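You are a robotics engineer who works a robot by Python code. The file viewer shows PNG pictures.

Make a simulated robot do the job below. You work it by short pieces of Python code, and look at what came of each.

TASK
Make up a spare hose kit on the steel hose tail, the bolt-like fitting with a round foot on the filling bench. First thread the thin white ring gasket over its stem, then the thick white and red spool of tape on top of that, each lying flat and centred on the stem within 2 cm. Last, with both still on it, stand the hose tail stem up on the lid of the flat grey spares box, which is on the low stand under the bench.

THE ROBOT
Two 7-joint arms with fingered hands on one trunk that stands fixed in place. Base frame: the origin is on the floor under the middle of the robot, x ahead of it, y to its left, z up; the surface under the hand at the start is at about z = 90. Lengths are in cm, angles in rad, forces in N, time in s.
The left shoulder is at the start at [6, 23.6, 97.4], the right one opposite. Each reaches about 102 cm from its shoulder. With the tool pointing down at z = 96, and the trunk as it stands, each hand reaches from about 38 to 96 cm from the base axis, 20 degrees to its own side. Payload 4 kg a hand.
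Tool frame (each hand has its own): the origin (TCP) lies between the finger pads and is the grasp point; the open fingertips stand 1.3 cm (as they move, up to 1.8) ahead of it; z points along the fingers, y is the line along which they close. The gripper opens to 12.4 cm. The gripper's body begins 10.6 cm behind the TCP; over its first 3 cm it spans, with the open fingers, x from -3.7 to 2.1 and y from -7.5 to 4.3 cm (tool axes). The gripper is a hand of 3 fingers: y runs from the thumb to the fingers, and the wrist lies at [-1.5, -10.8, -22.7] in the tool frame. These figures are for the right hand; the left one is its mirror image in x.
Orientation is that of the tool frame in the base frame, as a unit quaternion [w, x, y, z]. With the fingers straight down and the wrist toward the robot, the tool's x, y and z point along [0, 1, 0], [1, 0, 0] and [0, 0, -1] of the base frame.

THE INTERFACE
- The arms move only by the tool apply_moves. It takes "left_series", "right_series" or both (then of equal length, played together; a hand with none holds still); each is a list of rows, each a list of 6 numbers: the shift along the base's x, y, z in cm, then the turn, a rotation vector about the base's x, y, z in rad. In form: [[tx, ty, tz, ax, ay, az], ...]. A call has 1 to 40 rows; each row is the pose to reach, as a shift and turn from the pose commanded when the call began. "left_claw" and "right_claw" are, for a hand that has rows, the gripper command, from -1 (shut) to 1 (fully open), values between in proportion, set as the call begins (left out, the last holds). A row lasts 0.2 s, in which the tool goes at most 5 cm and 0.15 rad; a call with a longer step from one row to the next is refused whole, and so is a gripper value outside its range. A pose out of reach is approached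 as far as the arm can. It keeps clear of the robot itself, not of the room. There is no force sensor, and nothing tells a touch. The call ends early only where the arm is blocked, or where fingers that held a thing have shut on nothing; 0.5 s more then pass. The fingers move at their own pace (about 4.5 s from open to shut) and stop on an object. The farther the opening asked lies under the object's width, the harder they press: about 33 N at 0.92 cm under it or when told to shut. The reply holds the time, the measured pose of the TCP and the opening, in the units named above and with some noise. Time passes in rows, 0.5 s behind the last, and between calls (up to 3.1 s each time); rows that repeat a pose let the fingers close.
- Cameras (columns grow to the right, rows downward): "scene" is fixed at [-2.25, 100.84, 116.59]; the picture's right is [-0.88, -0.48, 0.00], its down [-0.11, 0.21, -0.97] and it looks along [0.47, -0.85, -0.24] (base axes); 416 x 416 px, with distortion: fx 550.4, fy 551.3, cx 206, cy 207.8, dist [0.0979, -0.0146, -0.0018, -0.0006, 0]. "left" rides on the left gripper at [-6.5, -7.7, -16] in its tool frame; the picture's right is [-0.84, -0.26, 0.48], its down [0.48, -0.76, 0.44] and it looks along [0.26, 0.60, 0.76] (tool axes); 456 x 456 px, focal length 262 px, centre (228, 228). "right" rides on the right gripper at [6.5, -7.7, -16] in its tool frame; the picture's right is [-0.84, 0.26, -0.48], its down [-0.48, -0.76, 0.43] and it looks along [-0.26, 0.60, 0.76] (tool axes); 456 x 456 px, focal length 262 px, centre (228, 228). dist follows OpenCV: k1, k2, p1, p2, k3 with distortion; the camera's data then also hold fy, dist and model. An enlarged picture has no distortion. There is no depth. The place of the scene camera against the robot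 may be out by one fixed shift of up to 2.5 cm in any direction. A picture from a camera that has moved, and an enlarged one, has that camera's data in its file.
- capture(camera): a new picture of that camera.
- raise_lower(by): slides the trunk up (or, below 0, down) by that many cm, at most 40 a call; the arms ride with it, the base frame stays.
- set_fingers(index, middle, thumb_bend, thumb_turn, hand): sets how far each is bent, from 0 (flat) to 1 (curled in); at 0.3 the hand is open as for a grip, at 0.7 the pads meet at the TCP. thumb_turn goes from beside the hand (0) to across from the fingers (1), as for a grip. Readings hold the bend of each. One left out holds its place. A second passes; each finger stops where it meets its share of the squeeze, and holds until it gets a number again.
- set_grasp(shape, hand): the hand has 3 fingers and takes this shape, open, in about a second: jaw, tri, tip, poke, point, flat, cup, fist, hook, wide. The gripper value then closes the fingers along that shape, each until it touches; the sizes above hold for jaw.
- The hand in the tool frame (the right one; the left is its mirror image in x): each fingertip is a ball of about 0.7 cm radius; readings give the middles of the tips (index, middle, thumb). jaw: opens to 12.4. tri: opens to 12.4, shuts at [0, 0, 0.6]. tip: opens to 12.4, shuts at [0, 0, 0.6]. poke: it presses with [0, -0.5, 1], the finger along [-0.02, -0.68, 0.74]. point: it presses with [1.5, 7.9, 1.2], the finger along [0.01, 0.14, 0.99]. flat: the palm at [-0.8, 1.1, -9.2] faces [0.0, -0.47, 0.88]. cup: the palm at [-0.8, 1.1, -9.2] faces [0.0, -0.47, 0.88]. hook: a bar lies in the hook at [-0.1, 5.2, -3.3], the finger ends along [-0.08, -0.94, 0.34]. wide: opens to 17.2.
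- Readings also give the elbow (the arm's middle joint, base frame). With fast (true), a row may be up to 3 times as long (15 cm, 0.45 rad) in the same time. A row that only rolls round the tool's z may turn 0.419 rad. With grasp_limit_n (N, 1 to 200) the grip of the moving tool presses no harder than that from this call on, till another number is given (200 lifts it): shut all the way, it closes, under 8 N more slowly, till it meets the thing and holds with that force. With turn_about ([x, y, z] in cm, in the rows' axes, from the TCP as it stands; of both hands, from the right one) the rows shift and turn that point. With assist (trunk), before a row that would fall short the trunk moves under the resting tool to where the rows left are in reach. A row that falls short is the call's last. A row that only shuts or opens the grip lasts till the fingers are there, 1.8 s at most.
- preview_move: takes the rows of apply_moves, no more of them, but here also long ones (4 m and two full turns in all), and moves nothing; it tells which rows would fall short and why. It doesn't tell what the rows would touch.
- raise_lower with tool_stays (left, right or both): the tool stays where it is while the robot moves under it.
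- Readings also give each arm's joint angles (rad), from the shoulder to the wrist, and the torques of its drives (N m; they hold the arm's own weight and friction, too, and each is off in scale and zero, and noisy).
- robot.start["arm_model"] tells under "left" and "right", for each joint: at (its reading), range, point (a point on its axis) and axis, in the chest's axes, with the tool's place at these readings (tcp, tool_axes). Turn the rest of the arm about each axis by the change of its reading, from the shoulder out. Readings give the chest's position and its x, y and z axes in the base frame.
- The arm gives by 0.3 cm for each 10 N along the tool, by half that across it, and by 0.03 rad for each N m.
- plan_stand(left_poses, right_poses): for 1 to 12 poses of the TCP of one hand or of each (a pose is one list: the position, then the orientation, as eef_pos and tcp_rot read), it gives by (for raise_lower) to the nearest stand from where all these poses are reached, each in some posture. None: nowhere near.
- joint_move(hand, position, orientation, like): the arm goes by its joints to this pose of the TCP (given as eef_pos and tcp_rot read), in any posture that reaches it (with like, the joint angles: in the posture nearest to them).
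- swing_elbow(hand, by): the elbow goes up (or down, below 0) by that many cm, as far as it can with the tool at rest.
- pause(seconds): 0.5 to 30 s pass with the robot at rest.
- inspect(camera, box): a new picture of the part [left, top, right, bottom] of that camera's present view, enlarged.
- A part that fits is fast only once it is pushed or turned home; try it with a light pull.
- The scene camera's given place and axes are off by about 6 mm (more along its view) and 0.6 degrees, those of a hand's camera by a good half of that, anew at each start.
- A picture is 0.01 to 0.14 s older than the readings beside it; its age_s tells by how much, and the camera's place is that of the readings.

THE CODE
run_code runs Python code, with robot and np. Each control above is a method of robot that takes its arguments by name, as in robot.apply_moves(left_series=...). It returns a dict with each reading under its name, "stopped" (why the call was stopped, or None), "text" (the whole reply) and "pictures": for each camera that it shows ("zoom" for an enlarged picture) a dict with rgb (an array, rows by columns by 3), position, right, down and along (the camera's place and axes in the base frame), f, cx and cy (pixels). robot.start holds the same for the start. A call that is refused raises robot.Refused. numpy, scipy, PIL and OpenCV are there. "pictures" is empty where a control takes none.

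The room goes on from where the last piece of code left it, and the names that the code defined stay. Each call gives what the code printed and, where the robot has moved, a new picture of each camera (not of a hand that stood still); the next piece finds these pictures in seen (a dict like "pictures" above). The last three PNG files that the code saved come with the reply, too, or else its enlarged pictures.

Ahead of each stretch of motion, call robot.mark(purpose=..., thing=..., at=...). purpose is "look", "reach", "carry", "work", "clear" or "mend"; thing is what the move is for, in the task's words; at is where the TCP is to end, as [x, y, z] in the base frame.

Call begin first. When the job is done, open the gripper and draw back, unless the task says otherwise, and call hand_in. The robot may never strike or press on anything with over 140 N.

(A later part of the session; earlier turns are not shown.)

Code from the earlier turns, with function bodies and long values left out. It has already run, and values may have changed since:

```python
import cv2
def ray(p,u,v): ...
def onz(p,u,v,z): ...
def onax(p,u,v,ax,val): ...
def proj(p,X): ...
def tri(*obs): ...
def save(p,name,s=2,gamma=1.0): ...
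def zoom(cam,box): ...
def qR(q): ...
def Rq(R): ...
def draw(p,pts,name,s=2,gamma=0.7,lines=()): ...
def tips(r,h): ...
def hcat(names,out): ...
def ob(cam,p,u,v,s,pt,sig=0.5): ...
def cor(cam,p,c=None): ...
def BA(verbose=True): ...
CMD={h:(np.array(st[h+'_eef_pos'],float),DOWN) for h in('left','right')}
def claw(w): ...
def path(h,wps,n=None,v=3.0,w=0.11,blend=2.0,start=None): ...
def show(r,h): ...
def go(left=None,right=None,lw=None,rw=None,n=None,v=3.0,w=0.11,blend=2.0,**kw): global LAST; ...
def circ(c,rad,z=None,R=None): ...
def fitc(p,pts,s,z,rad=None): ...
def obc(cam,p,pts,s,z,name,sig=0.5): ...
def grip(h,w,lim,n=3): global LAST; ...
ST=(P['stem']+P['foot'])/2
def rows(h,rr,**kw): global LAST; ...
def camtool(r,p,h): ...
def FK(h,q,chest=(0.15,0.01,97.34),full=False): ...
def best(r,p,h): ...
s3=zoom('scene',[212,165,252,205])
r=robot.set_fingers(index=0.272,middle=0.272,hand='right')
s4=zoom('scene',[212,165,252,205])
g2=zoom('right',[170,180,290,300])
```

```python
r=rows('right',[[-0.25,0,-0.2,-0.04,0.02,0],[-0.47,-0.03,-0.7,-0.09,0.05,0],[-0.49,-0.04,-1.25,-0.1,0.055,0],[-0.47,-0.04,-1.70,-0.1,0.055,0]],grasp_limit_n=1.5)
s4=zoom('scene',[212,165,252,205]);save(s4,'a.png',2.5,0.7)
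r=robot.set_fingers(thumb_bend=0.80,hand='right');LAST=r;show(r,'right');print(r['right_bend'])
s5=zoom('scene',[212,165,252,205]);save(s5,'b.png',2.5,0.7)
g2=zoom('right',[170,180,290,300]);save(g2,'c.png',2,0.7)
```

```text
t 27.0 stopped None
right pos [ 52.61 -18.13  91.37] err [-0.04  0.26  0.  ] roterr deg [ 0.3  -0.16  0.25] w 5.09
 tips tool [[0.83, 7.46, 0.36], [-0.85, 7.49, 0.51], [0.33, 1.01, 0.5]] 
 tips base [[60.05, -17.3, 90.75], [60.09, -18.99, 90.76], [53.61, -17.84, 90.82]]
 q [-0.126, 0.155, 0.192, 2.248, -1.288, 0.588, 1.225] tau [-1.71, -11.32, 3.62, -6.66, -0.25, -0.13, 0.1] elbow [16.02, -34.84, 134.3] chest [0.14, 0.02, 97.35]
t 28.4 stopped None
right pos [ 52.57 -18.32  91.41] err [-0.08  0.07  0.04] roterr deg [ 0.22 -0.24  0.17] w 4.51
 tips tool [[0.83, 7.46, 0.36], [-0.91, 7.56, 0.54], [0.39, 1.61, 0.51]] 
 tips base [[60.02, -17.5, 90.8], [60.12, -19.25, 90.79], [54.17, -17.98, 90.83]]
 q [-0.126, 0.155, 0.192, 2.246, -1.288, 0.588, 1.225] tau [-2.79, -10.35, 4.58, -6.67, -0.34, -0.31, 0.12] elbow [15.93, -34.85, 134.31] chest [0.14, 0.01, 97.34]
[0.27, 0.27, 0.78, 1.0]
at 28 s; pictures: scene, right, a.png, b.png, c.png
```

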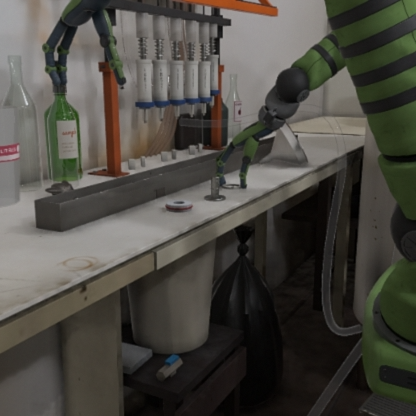

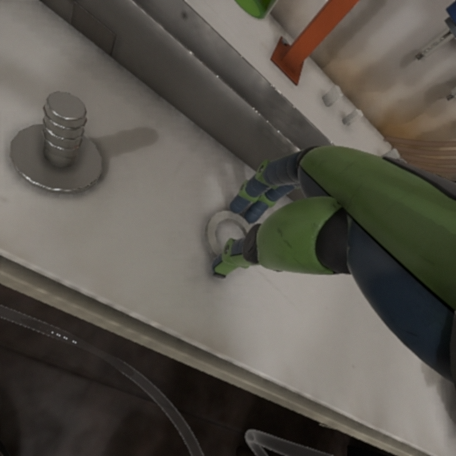

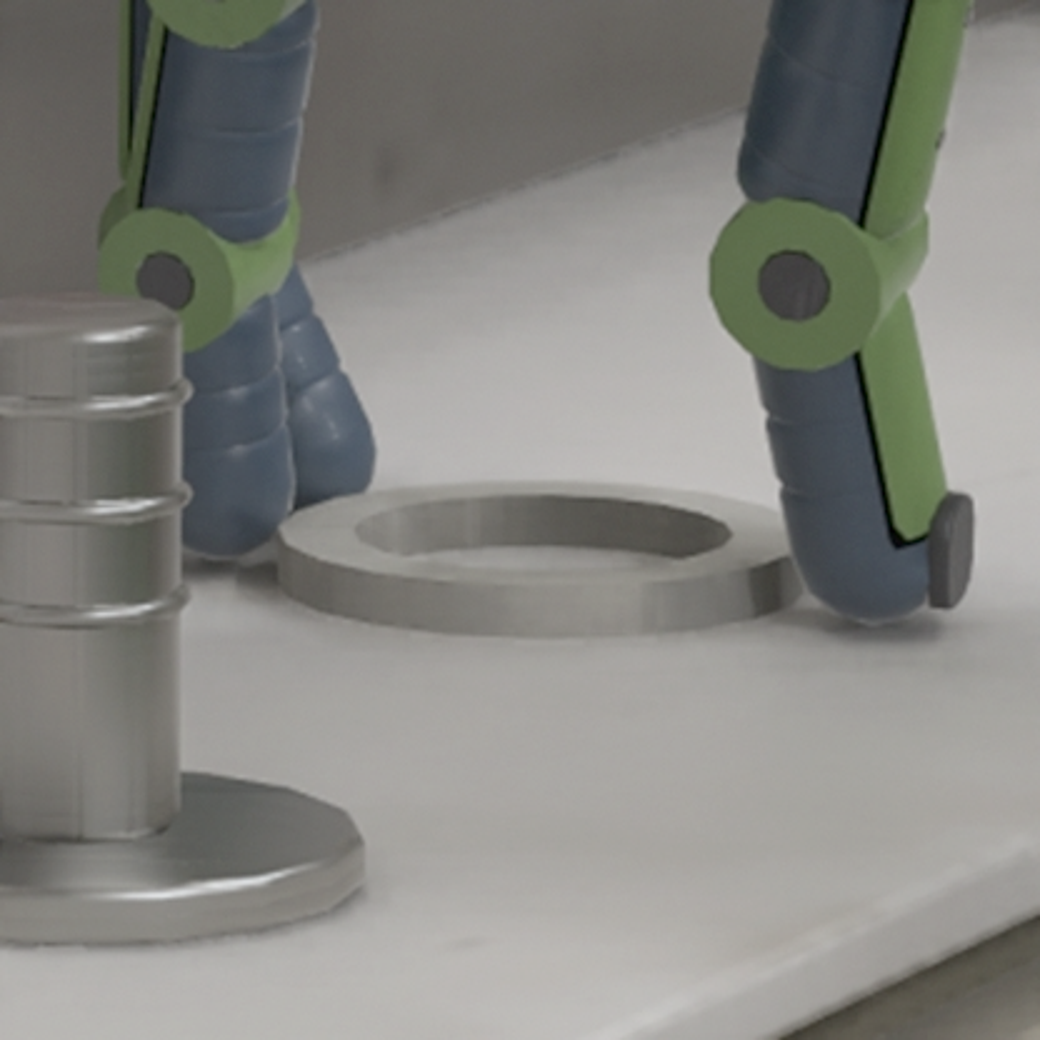

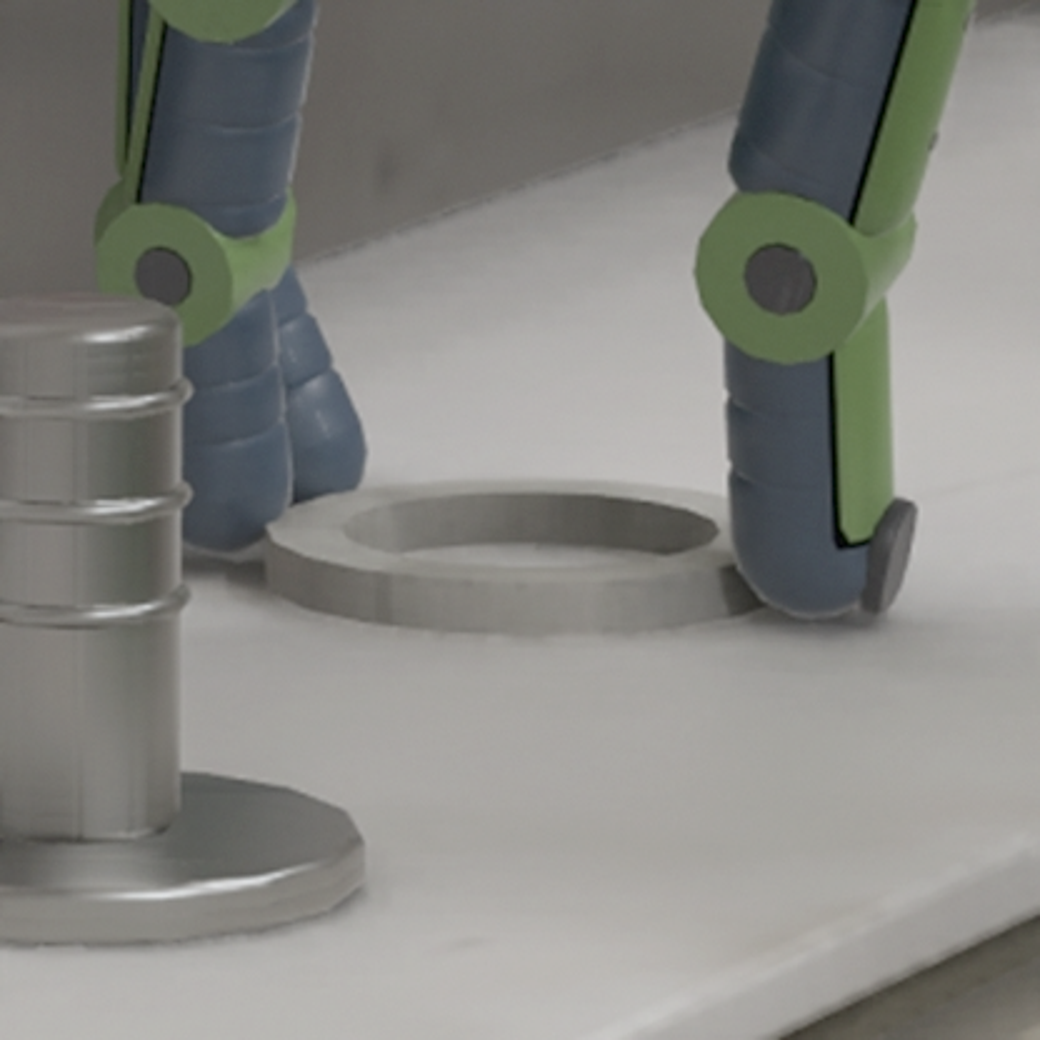

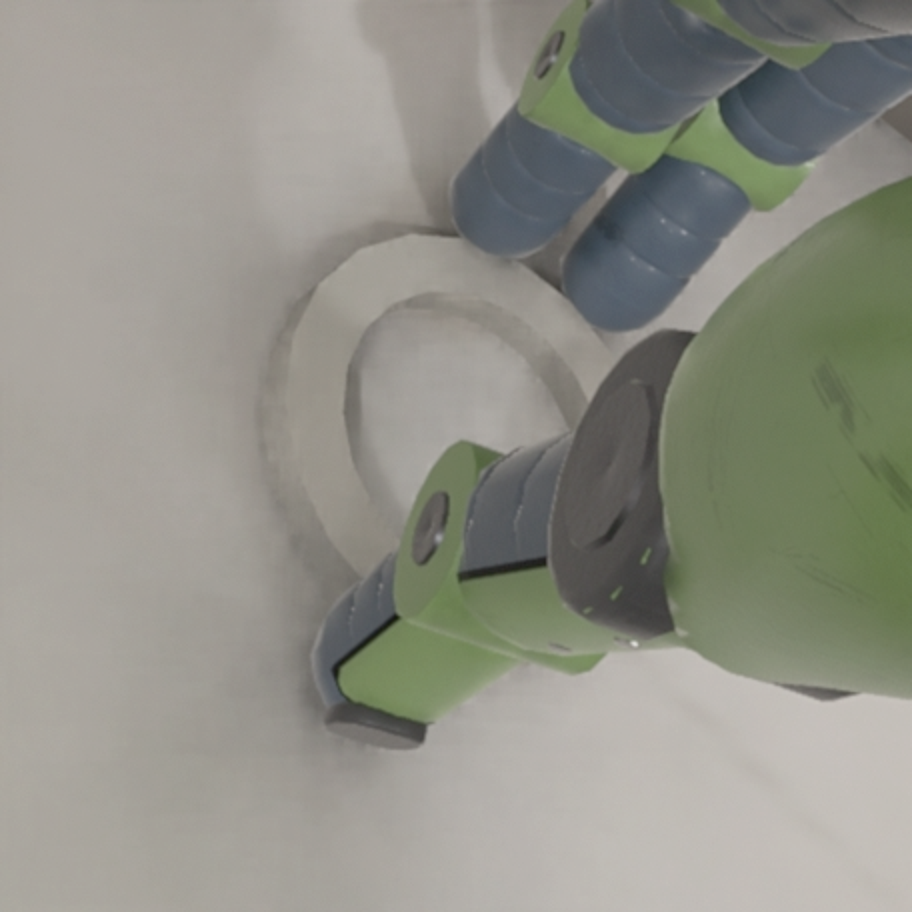

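```python
X,R,q=best(r,g2,'right')
Gn,rad,e=fitc(cor('right',q),[(343,410),(348,365),(366,325),(395,302),(432,292),(475,297),(515,313),(555,350),(580,385),(350,460),(372,505)],2,90.6);print(Gn,rad,e)
d=ST[:2]-Gn[:2];print(d)
def lifted(p0,p1):
    a=cv2.cvtColor(p0['rgb'],cv2.COLOR_RGB2GRAY);b=cv2.cvtColor(p1['rgb'],cv2.COLOR_RGB2GRAY)
    t=a[190:258,150:280];m=cv2.matchTemplate(b,t,cv2.TM_CCOEFF_NORMED);_,mx,_,loc=cv2.minMaxLoc(m)
    return (190-loc[1])*2.5/105,mx
r=rows('right',[[0,0,-0.2],[0,0,-0.38]])
s5=zoom('scene',[212,165,252,205]);save(s5,'a.png',2.5,0.7)
robot.mark(purpose='carry',thing='thin white ring gasket',at=list(CMD['right'][0]+[d[0],d[1],0.9]))
r=rows('right',[[0,0,0.7],[0,0,1.6]])
s6=zoom('scene',[212,165,252,205]);save(s6,'b.png',2.5,0.7)
up,mx=lifted(s5,s6);print('ring up',up,mx)
if up>0.9 and mx>0.6:
    r=rows('right',[[0,0,2.2],[d[0]*.1,d[1]*.1,4.3],[d[0]*.38,d[1]*.38,5.1],[d[0]*.7,d[1]*.7,5.1],[d[0]*.93,d[1]*.93,5.0],[d[0],d[1],4.8],[d[0],d[1],4.3],[d[0],d[1],2.8],[d[0],d[1],0.8],[d[0],d[1],-0.65]])
    save(zoom('scene',[190,160,240,210]),'c.png',2.5,0.7)
```

```text
[ 57.16 -18.25  90.6 ] 1.7671859017738023 0.02013141655225148
[-2.09 13.29]
t 29.4 stopped None
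right pos [ 52.83 -18.3   91.35] err [0.18 0.09 0.36] roterr deg [ 0.38 -0.4   0.34] w 4.61
 tips tool [[0.83, 7.46, 0.36], [-0.85, 7.63, 0.52], [0.3, 1.45, 0.64]] 
 tips base [[60.27, -17.46, 90.76], [60.45, -19.15, 90.76], [54.26, -18.05, 90.66]]
 q [-0.124, 0.159, 0.19, 2.244, -1.293, 0.583, 1.227] tau [-0.08, -5.98, 1.44, -2.9, 0.09, 0.1, 0.06] elbow [15.98, -34.78, 134.42] chest [0.08, 0.05, 97.35]
t 30.2 stopped None
right pos [ 52.53 -18.41  92.44] err [-0.12 -0.02 -0.15] roterr deg [ 0.22 -0.08  0.16] w 4.45
 tips tool [[0.83, 7.46, 0.36], [-0.79, 7.73, 0.53], [0.37, 1.54, 0.64]] 
 tips base [[59.97, -17.6, 91.81], [60.25, -19.22, 91.79], [54.05, -18.1, 91.73]]
 q [-0.126, 0.14, 0.201, 2.231, -1.23, 0.602, 1.168] tau [-3.07, -11.36, 4.76, -7.88, -0.41, -0.18, 0.11] elbow [15.07, -35.08, 134.35] chest [0.08, 0.01, 97.42]
ring up 0.023809523809523808 0.9755075573921204
at 30 s; pictures: scene, right, a.png, b.png
```

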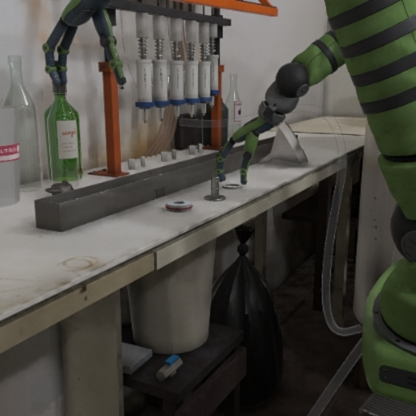

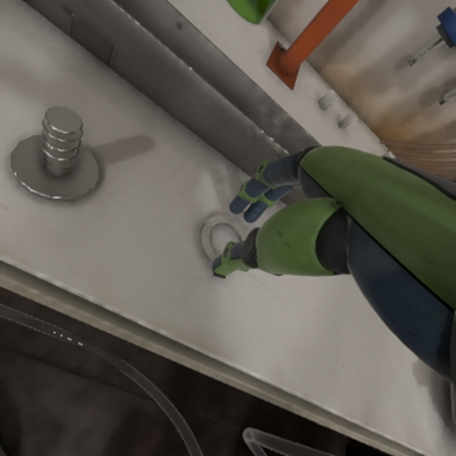

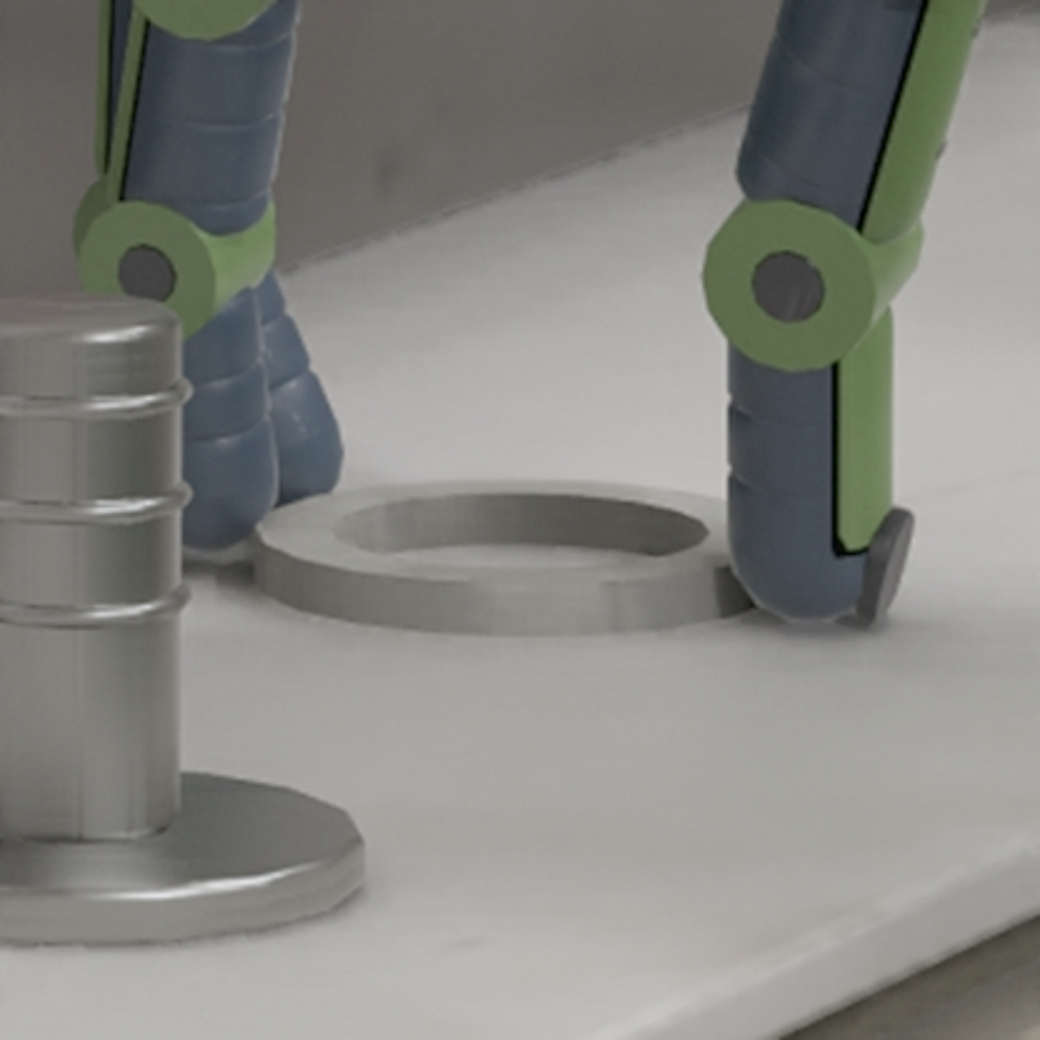

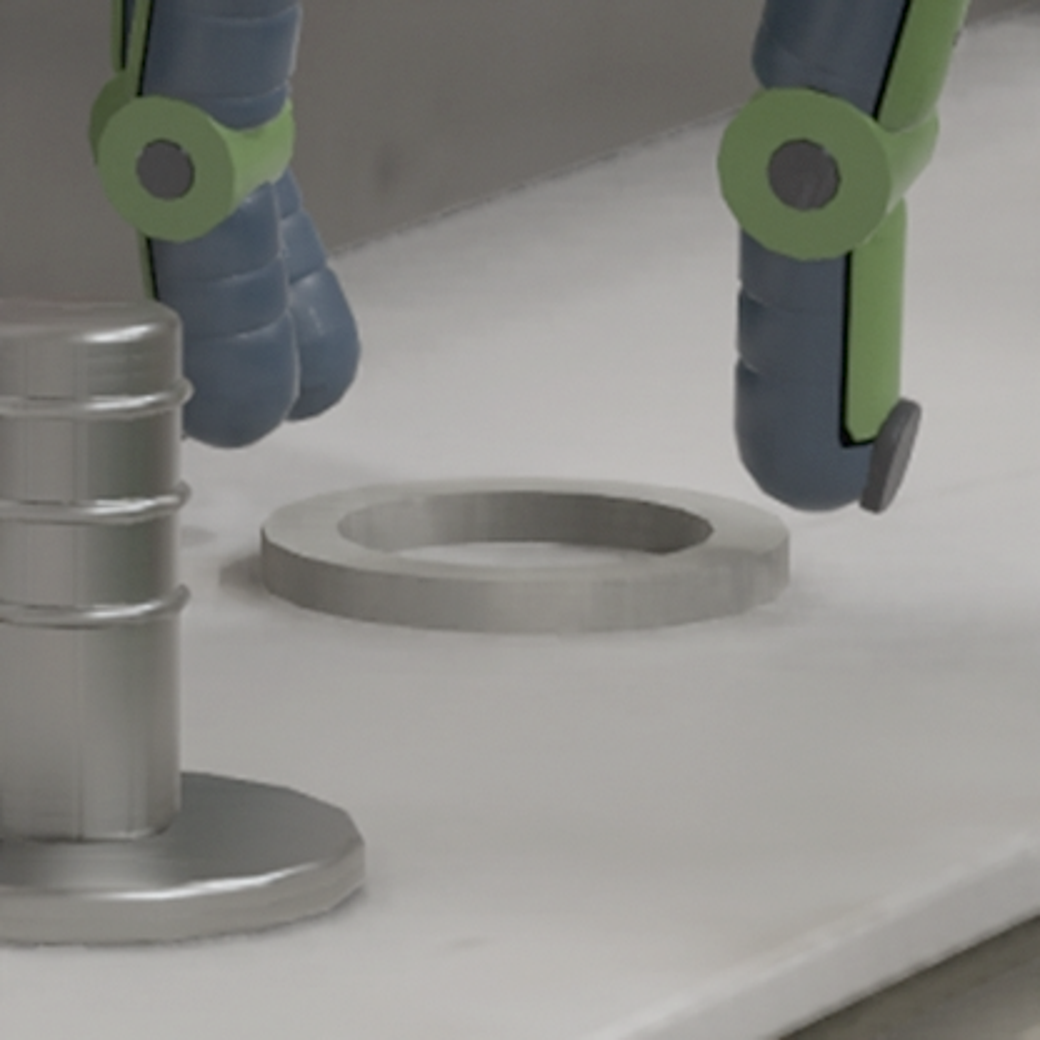

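```python
robot.mark(purpose='mend',thing='thin white ring gasket',at=[53.3,-18.9,91.2])
r=robot.set_fingers(index=0.296,thumb_bend=0.728,hand='right');LAST=r;show(r,'right');print(r['right_bend'])
s4=zoom('scene',[212,165,252,205]);save(s4,'b.png',2.5,0.7)
g2=zoom('right',[170,180,290,300]);save(g2,'c.png',2,1.0)
```

```text
t 31.1 stopped None
right pos [ 52.53 -18.39  92.44] err [-0.12  0.   -0.15] roterr deg [0.38 0.09 0.32] w 4.41
 tips tool [[0.82, 7.1, 0.49], [-0.79, 7.73, 0.53], [0.3, 1.26, 0.58]] 
 tips base [[59.61, -17.58, 91.67], [60.25, -19.18, 91.77], [53.77, -18.14, 91.8]]
 q [-0.126, 0.14, 0.201, 2.231, -1.23, 0.604, 1.166] tau [-3.04, -11.11, 4.52, -7.65, -0.43, -0.3, 0.09] elbow [15.08, -34.96, 134.58] chest [0.09, -0.0, 97.42]
[0.29, 0.27, 0.83, 1.0]
at 31 s; pictures: scene, b.png, c.png
```

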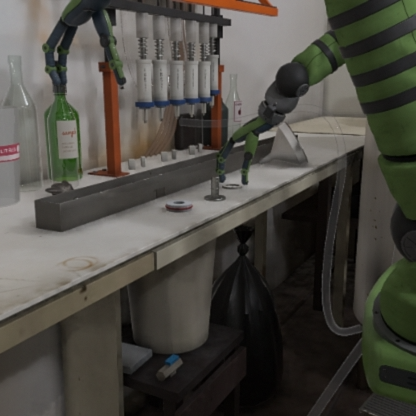

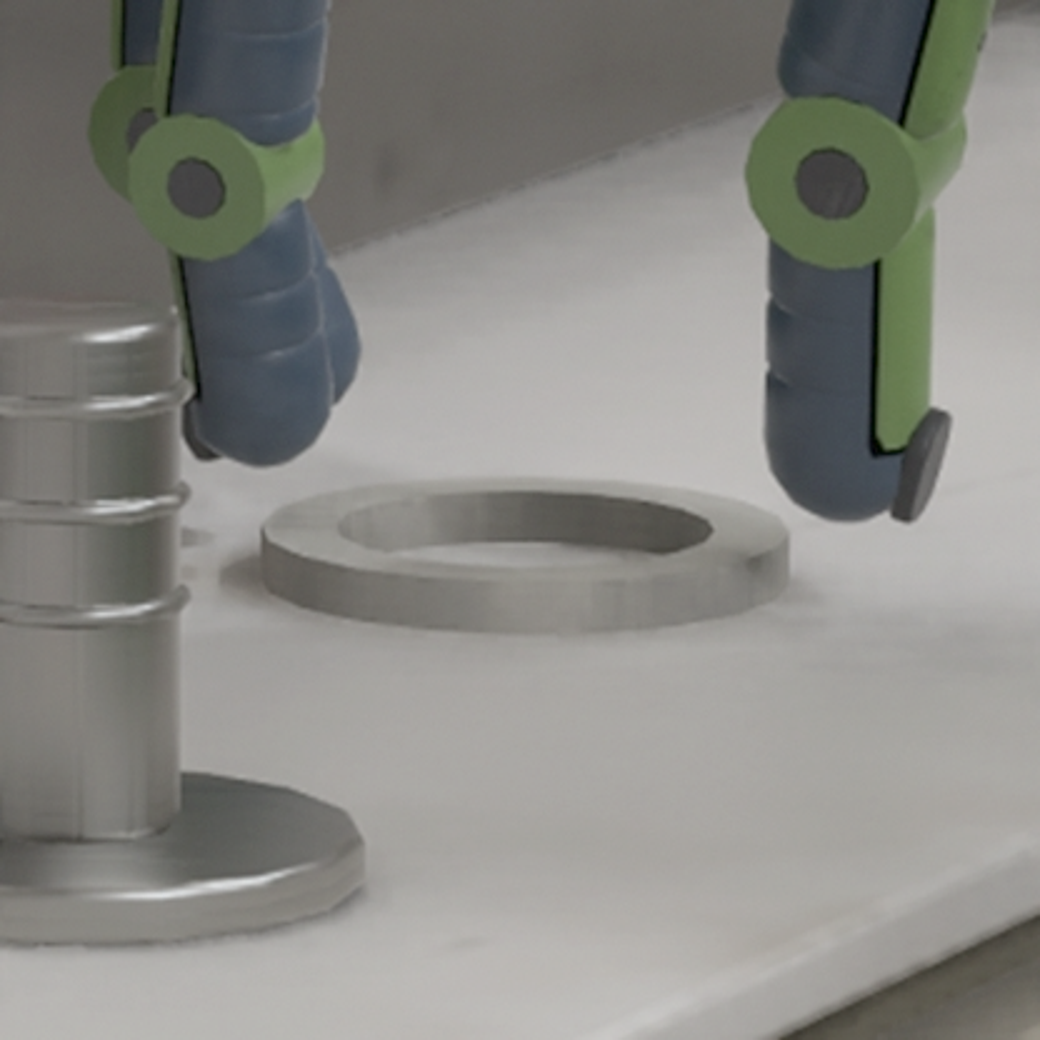

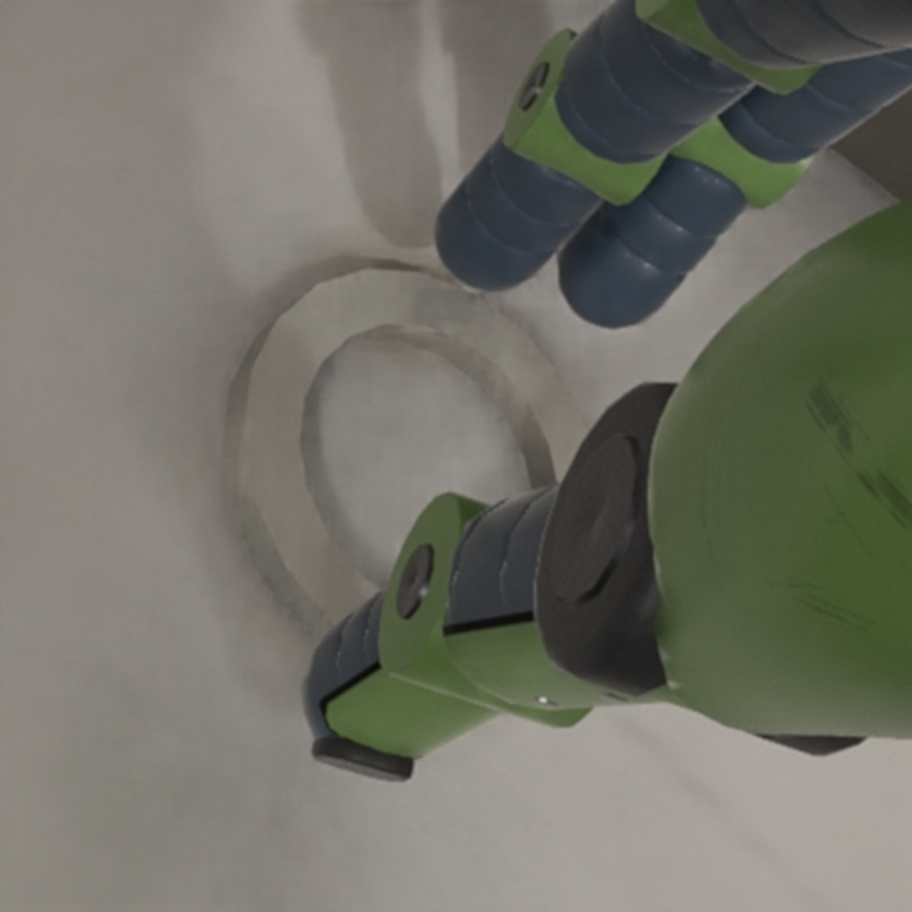

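```python
c=robot.capture(camera='right');print(c['text'])
s4=zoom('scene',[212,165,252,205]);save(s4,'b.png',2.5,0.7)
```

```text
taken
at 31 s; pictures: b.png
```

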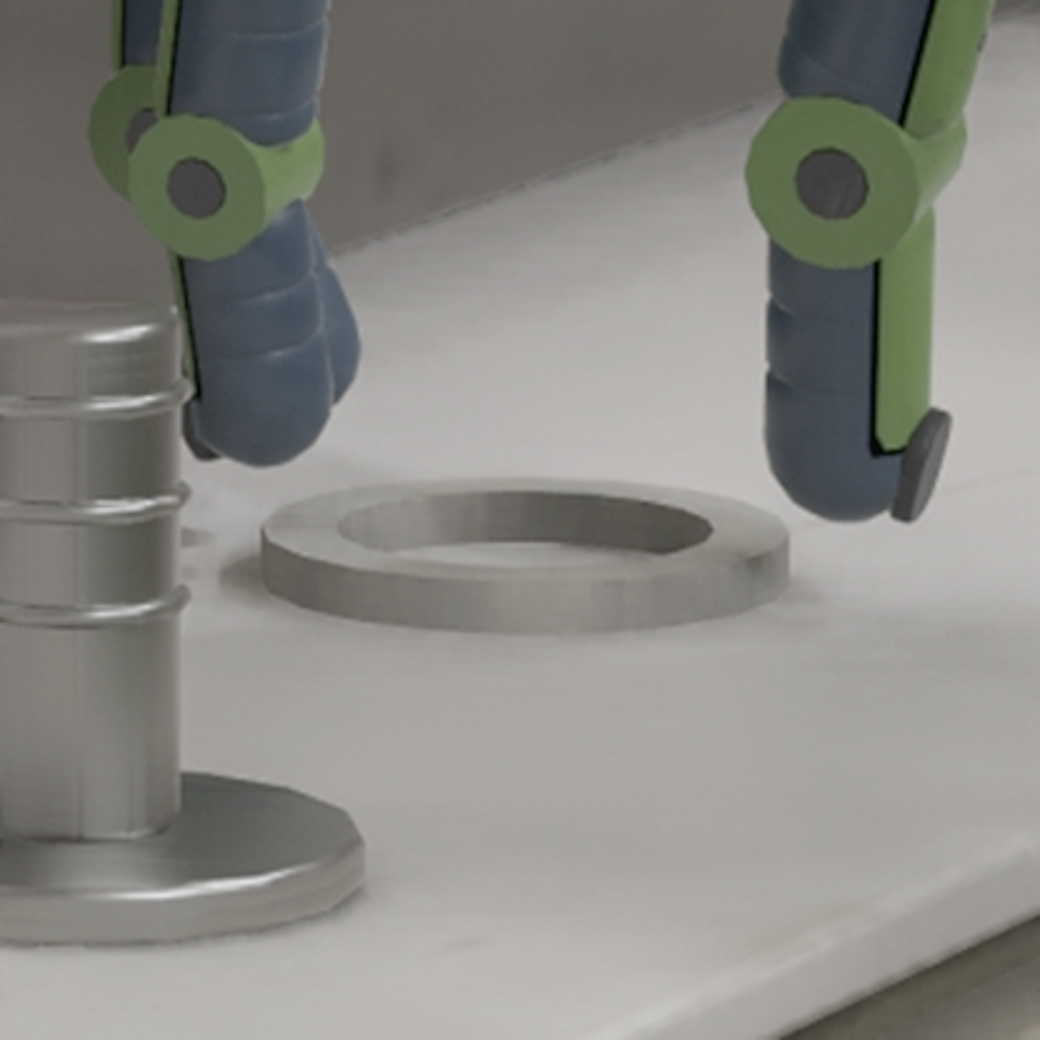

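```python
X,R,q=best(r,g2,'right')
Gn,rad,e=fitc(cor('right',q),[(301,440),(305,395),(323,358),(352,335),(388,324),(430,329),(475,348),(512,382),(540,425),(554,470),(308,490),(330,535),(362,570)],2,90.55);print(Gn,rad,e,X)
T=R.apply(r['right_fingertips'])+X;print(T-Gn)
dx=3.17-(T[0,0]-Gn[0]);dy=-((T[0,1]+T[2,1])/2-Gn[1]);print(dx,dy)
r=rows('right',[[dx*.3,dy*.3,0],[dx*.75,dy*.75,-0.03],[dx,dy,-0.1]],grasp_limit_n=6);print(r['right_bend'])
s4=zoom('scene',[212,165,252,205]);save(s4,'b.png',2.5,0.7)
g2=zoom('right',[170,180,290,300]);save(g2,'c.png',2,1.0)
```

```text
[ 57.27 -18.43  90.55] 1.7694020859146098 0.02624706573511304 [ 52.54 -18.32  92.48]
[[ 2.35  0.92  1.16]
 [ 2.99 -0.68  1.26]
 [-3.49  0.36  1.29]]
0.8236978361373328 -0.64415421738369
t 32.3 stopped None
right pos [ 53.46 -18.96  92.49] err [-0.01  0.07 -0.  ] roterr deg [0.38 0.09 0.32] w 5.53
 tips tool [[0.82, 7.1, 0.49], [-0.79, 7.73, 0.53], [0.04, 0.19, 0.74]] 
 tips base [[60.54, -18.15, 91.72], [61.18, -19.75, 91.82], [53.63, -18.99, 91.74]]
 q [-0.112, 0.15, 0.192, 2.208, -1.22, 0.593, 1.136] tau [-2.54, -11.11, 4.28, -7.26, -0.54, -0.45, 0.19] elbow [15.44, -35.26, 134.29] chest [0.09, -0.0, 97.42]
[0.29, 0.27, 0.73, 1.0]
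at 32 s; pictures: scene, right, b.png, c.png
```

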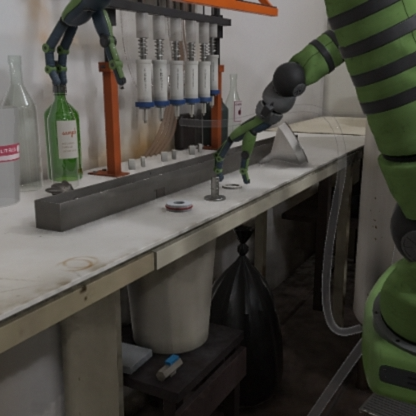

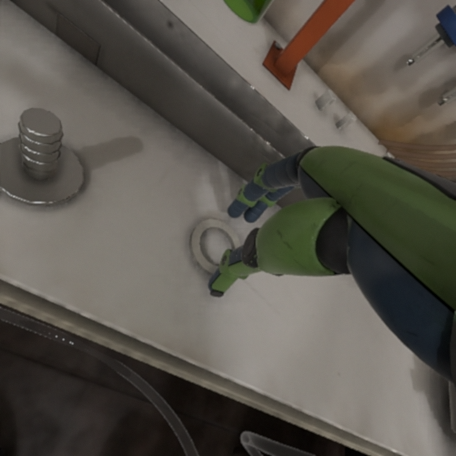

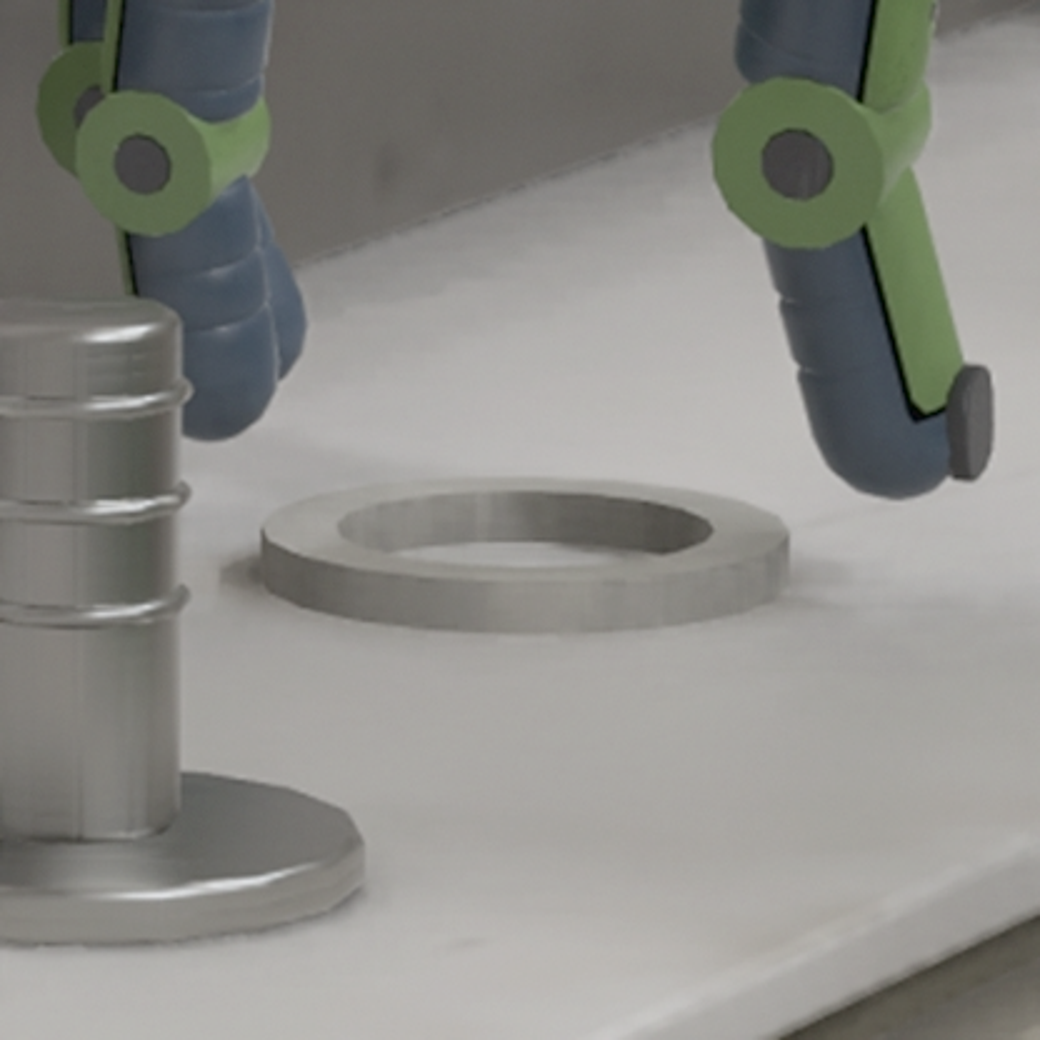

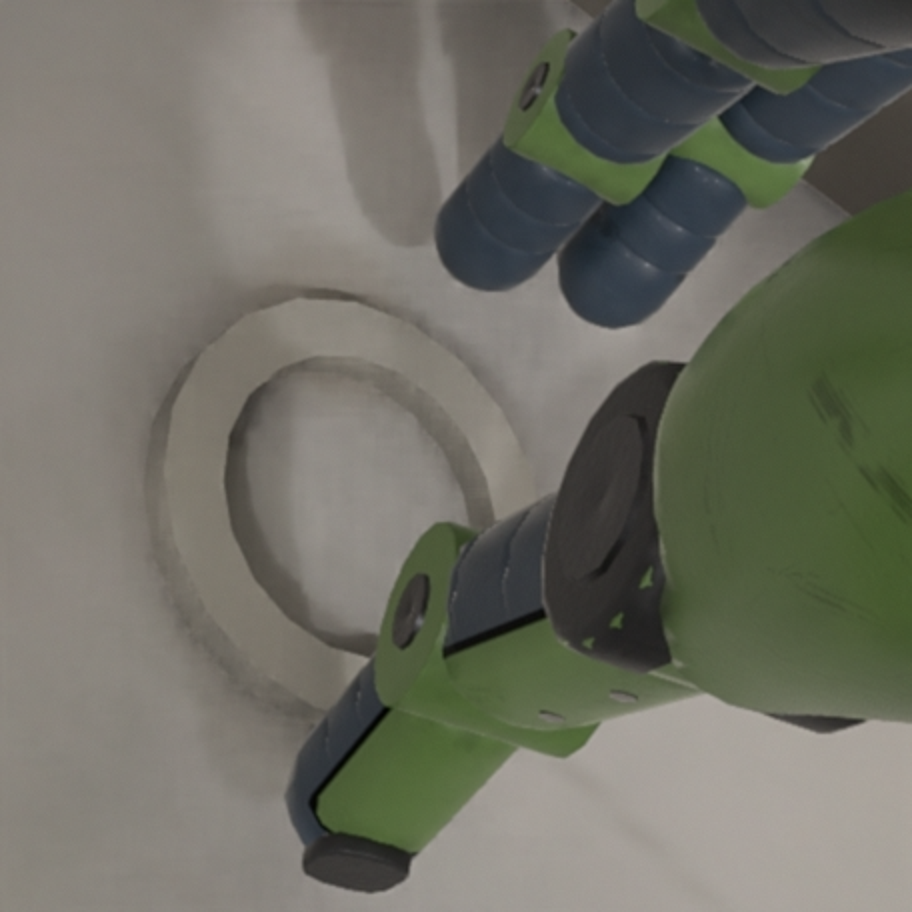

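```python
r=rows('right',[[0,0,-0.4,-0.01,0.012,0],[0,0,-0.85,-0.02,0.025,0],[-0.02,0,-1.15,-0.03,0.03,0]])
s4=zoom('scene',[212,165,252,205]);save(s4,'a.png',2.5,0.7)
r=robot.set_fingers(thumb_bend=0.762,hand='right');LAST=r;show(r,'right');print(r['right_bend'])
s5=zoom('scene',[212,165,252,205]);save(s5,'b.png',2.5,0.7)
g2=zoom('right',[170,180,290,300]);save(g2,'c.png',2,1.0)
```

```text
t 33.3 stopped None
right pos [ 53.53 -18.94  91.64] err [0.08 0.09 0.3 ] roterr deg [ 0.08 -0.57  0.3 ] w 5.86
 tips tool [[0.66, 7.11, 0.46], [-0.79, 7.73, 0.53], [0.1, -0.24, 0.7]] 
 tips base [[60.6, -18.32, 90.77], [61.23, -19.76, 90.85], [53.26, -18.93, 90.95]]
 q [-0.124, 0.182, 0.19, 2.199, -1.246, 0.627, 1.154] tau [-2.12, -7.99, 3.15, -4.91, 0.02, -0.29, 0.01] elbow [17.04, -34.71, 134.13] chest [0.04, 0.02, 97.44]
t 34.1 stopped None
right pos [ 53.55 -18.93  91.61] err [0.1  0.1  0.27] roterr deg [ 0.08 -1.06  0.33] w 4.83
 tips tool [[0.73, 7.02, 0.54], [-0.79, 7.73, 0.53], [0.21, 0.6, 0.63]] 
 tips base [[60.54, -18.24, 90.71], [61.26, -19.75, 90.89], [54.12, -18.8, 90.94]]
 q [-0.126, 0.182, 0.188, 2.203, -1.257, 0.625, 1.166] tau [-2.31, -8.74, 3.49, -5.54, -0.15, -0.29, 0.07] elbow [16.54, -34.9, 134.11] chest [0.04, 0.01, 97.43]
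[0.29, 0.27, 0.75, 1.0]
at 34 s; pictures: scene, right, a.png, b.png, c.png
```

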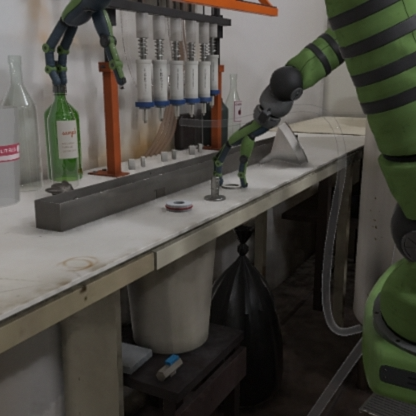

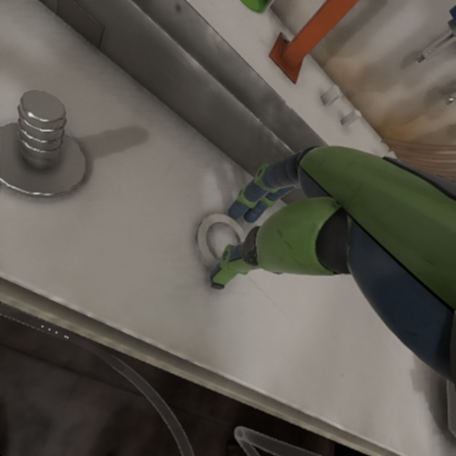

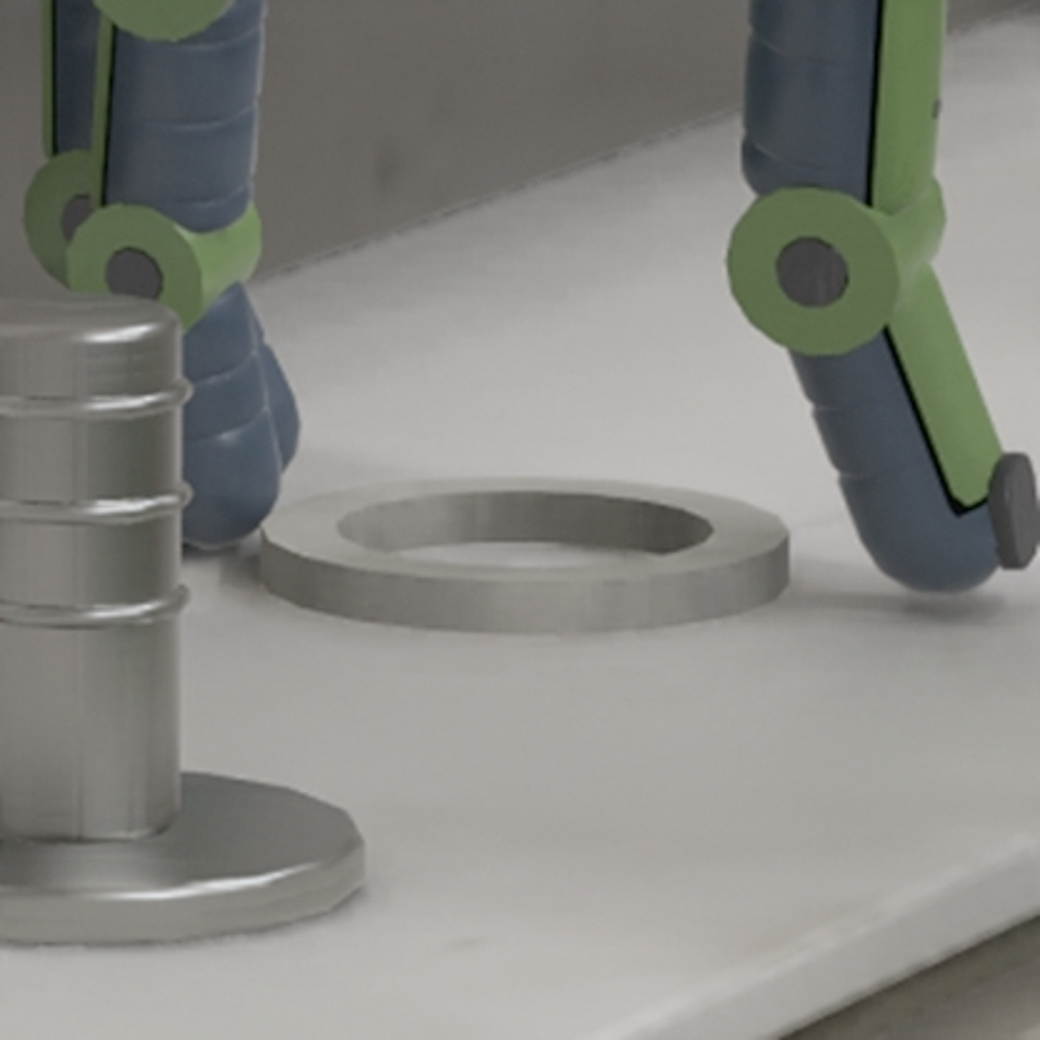

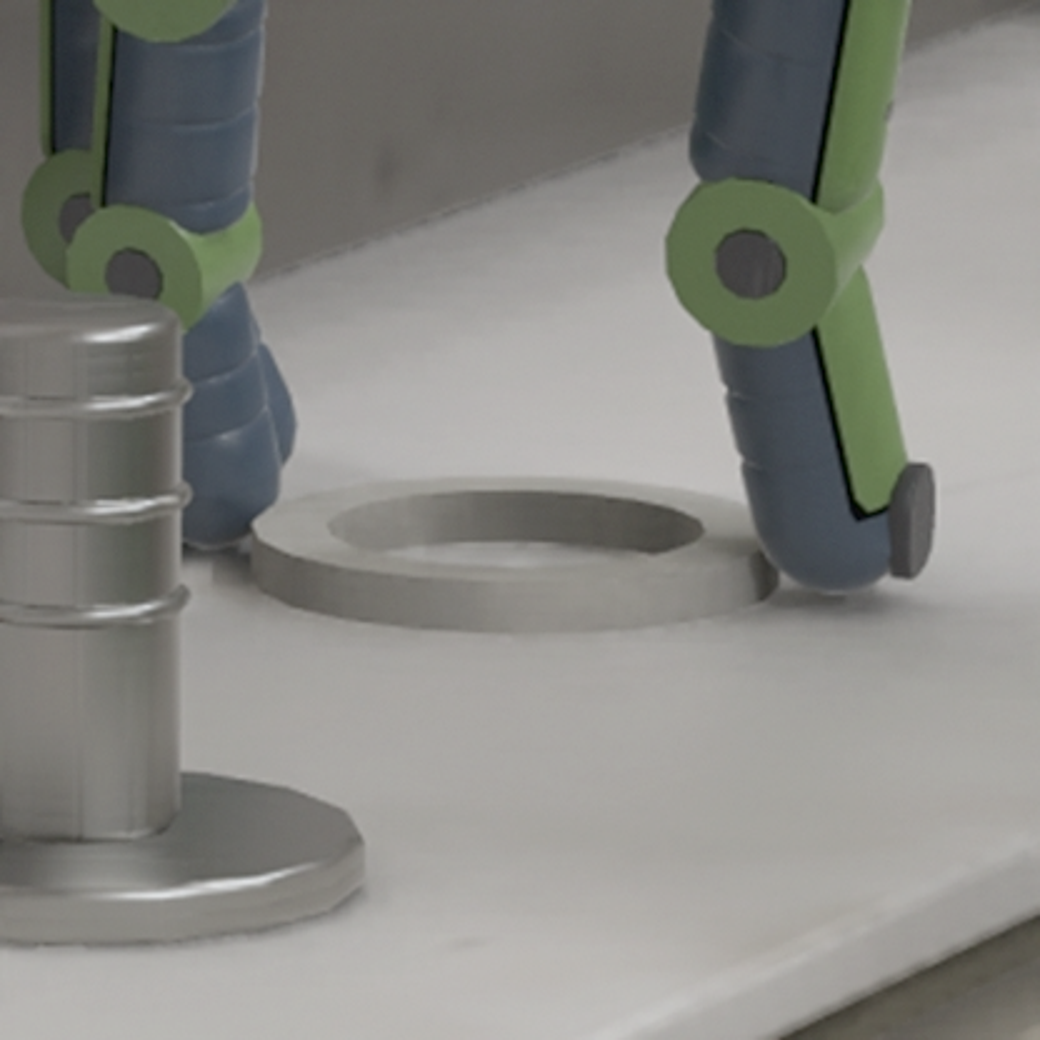

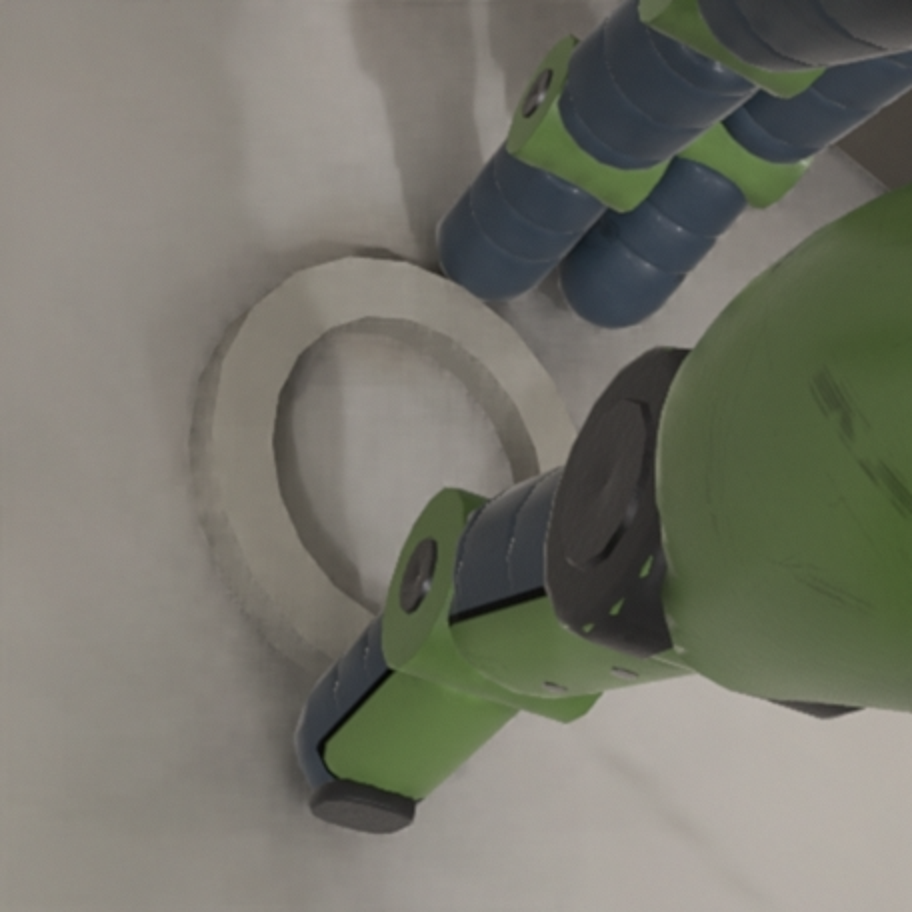

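```python
X,R,q=best(r,g2,'right')
Gn,rad,e=fitc(cor('right',q),[(272,440),(277,395),(297,354),(327,328),(365,316),(408,320),(450,339),(490,373),(520,415),(537,460),(280,490),(302,540),(335,582)],2,90.55);print(Gn,rad,e)
d=ST[:2]-Gn[:2]+[0.1,0.08];print(d)
r=rows('right',[[0,0,-0.19,0,-0.028,0],[0,0,-0.36,0,-0.055,0]])
s5=zoom('scene',[212,165,252,205]);save(s5,'a.png',2.5,0.7)
robot.mark(purpose='carry',thing='thin white ring gasket',at=list(CMD['right'][0]+[d[0],d[1],0.95]))
r=rows('right',[[0,0,0.7],[0,0,1.6]])
s6=zoom('scene',[212,165,252,205]);save(s6,'b.png',2.5,0.7)
up,mx=lifted(s5,s6);print('ring up',up,mx)
if up>0.9 and mx>0.6:
    r=rows('right',[[0,0,2.2],[d[0]*.1,d[1]*.1,4.3],[d[0]*.38,d[1]*.38,5.1],[d[0]*.7,d[1]*.7,5.1],[d[0]*.93,d[1]*.93,5.0],[d[0],d[1],4.8],[d[0],d[1],4.3],[d[0],d[1],2.8],[d[0],d[1],0.8],[d[0],d[1],-0.55]])
    save(zoom('scene',[190,160,240,210]),'c.png',2.5,0.7)
```

```text
[ 57.4  -18.29  90.55] 1.758046364927232 0.0165523657903337
[-2.23 13.41]
t 35.1 stopped None
right pos [ 53.52 -18.92  91.42] err [0.07 0.11 0.44] roterr deg [ 0.23 -0.02  0.31] w 4.9
 tips tool [[0.8, 7.07, 0.48], [-0.79, 7.73, 0.53], [0.21, 0.77, 0.5]] 
 tips base [[60.59, -18.16, 90.83], [61.25, -19.74, 90.98], [54.29, -18.77, 90.9]]
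 q [-0.134, 0.171, 0.178, 2.238, -1.349, 0.6, 1.26] tau [-1.55, -7.87, 4.05, -5.37, -0.05, -0.11, 0.0] elbow [16.52, -34.61, 134.09] chest [0.06, 0.01, 97.43]
t 36.1 stopped None
right pos [ 53.55 -18.86  92.6 ] err [0.1  0.17 0.02] roterr deg [0.15 0.38 0.28] w 4.78
 tips tool [[0.77, 7.12, 0.49], [-0.79, 7.73, 0.53], [0.21, 0.77, 0.5]] 
 tips base [[60.66, -18.13, 91.95], [61.28, -19.68, 92.11], [54.31, -18.71, 92.07]]
 q [-0.136, 0.15, 0.188, 2.22, -1.279, 0.62, 1.192] tau [-3.95, -11.09, 5.03, -7.54, -0.43, -0.17, 0.06] elbow [15.77, -35.04, 134.66] chest [0.09, -0.0, 97.42]
ring up 1.2142857142857142 0.9093419313430786
t 38.5 stopped None
right pos [51.36 -5.61 91.91] err [ 0.13  0.02 -0.12] roterr deg [0.15 0.38 0.2 ] w 4.76
 tips tool [[0.77, 7.12, 0.49], [-0.79, 7.73, 0.53], [0.21, 0.77, 0.5]] 
 tips base [[58.47, -4.89, 91.26], [59.09, -6.44, 91.42], [52.13, -5.46, 91.38]]
 q [-0.36, 0.33, 0.284, 2.161, -1.307, 0.826, 1.48] tau [-3.71, -12.52, 4.42, -7.41, -0.72, -0.11, 0.12] elbow [21.08, -29.71, 134.14] chest [0.1, 0.04, 97.43]
at 38 s; pictures: scene, right, a.png, b.png, c.png
```

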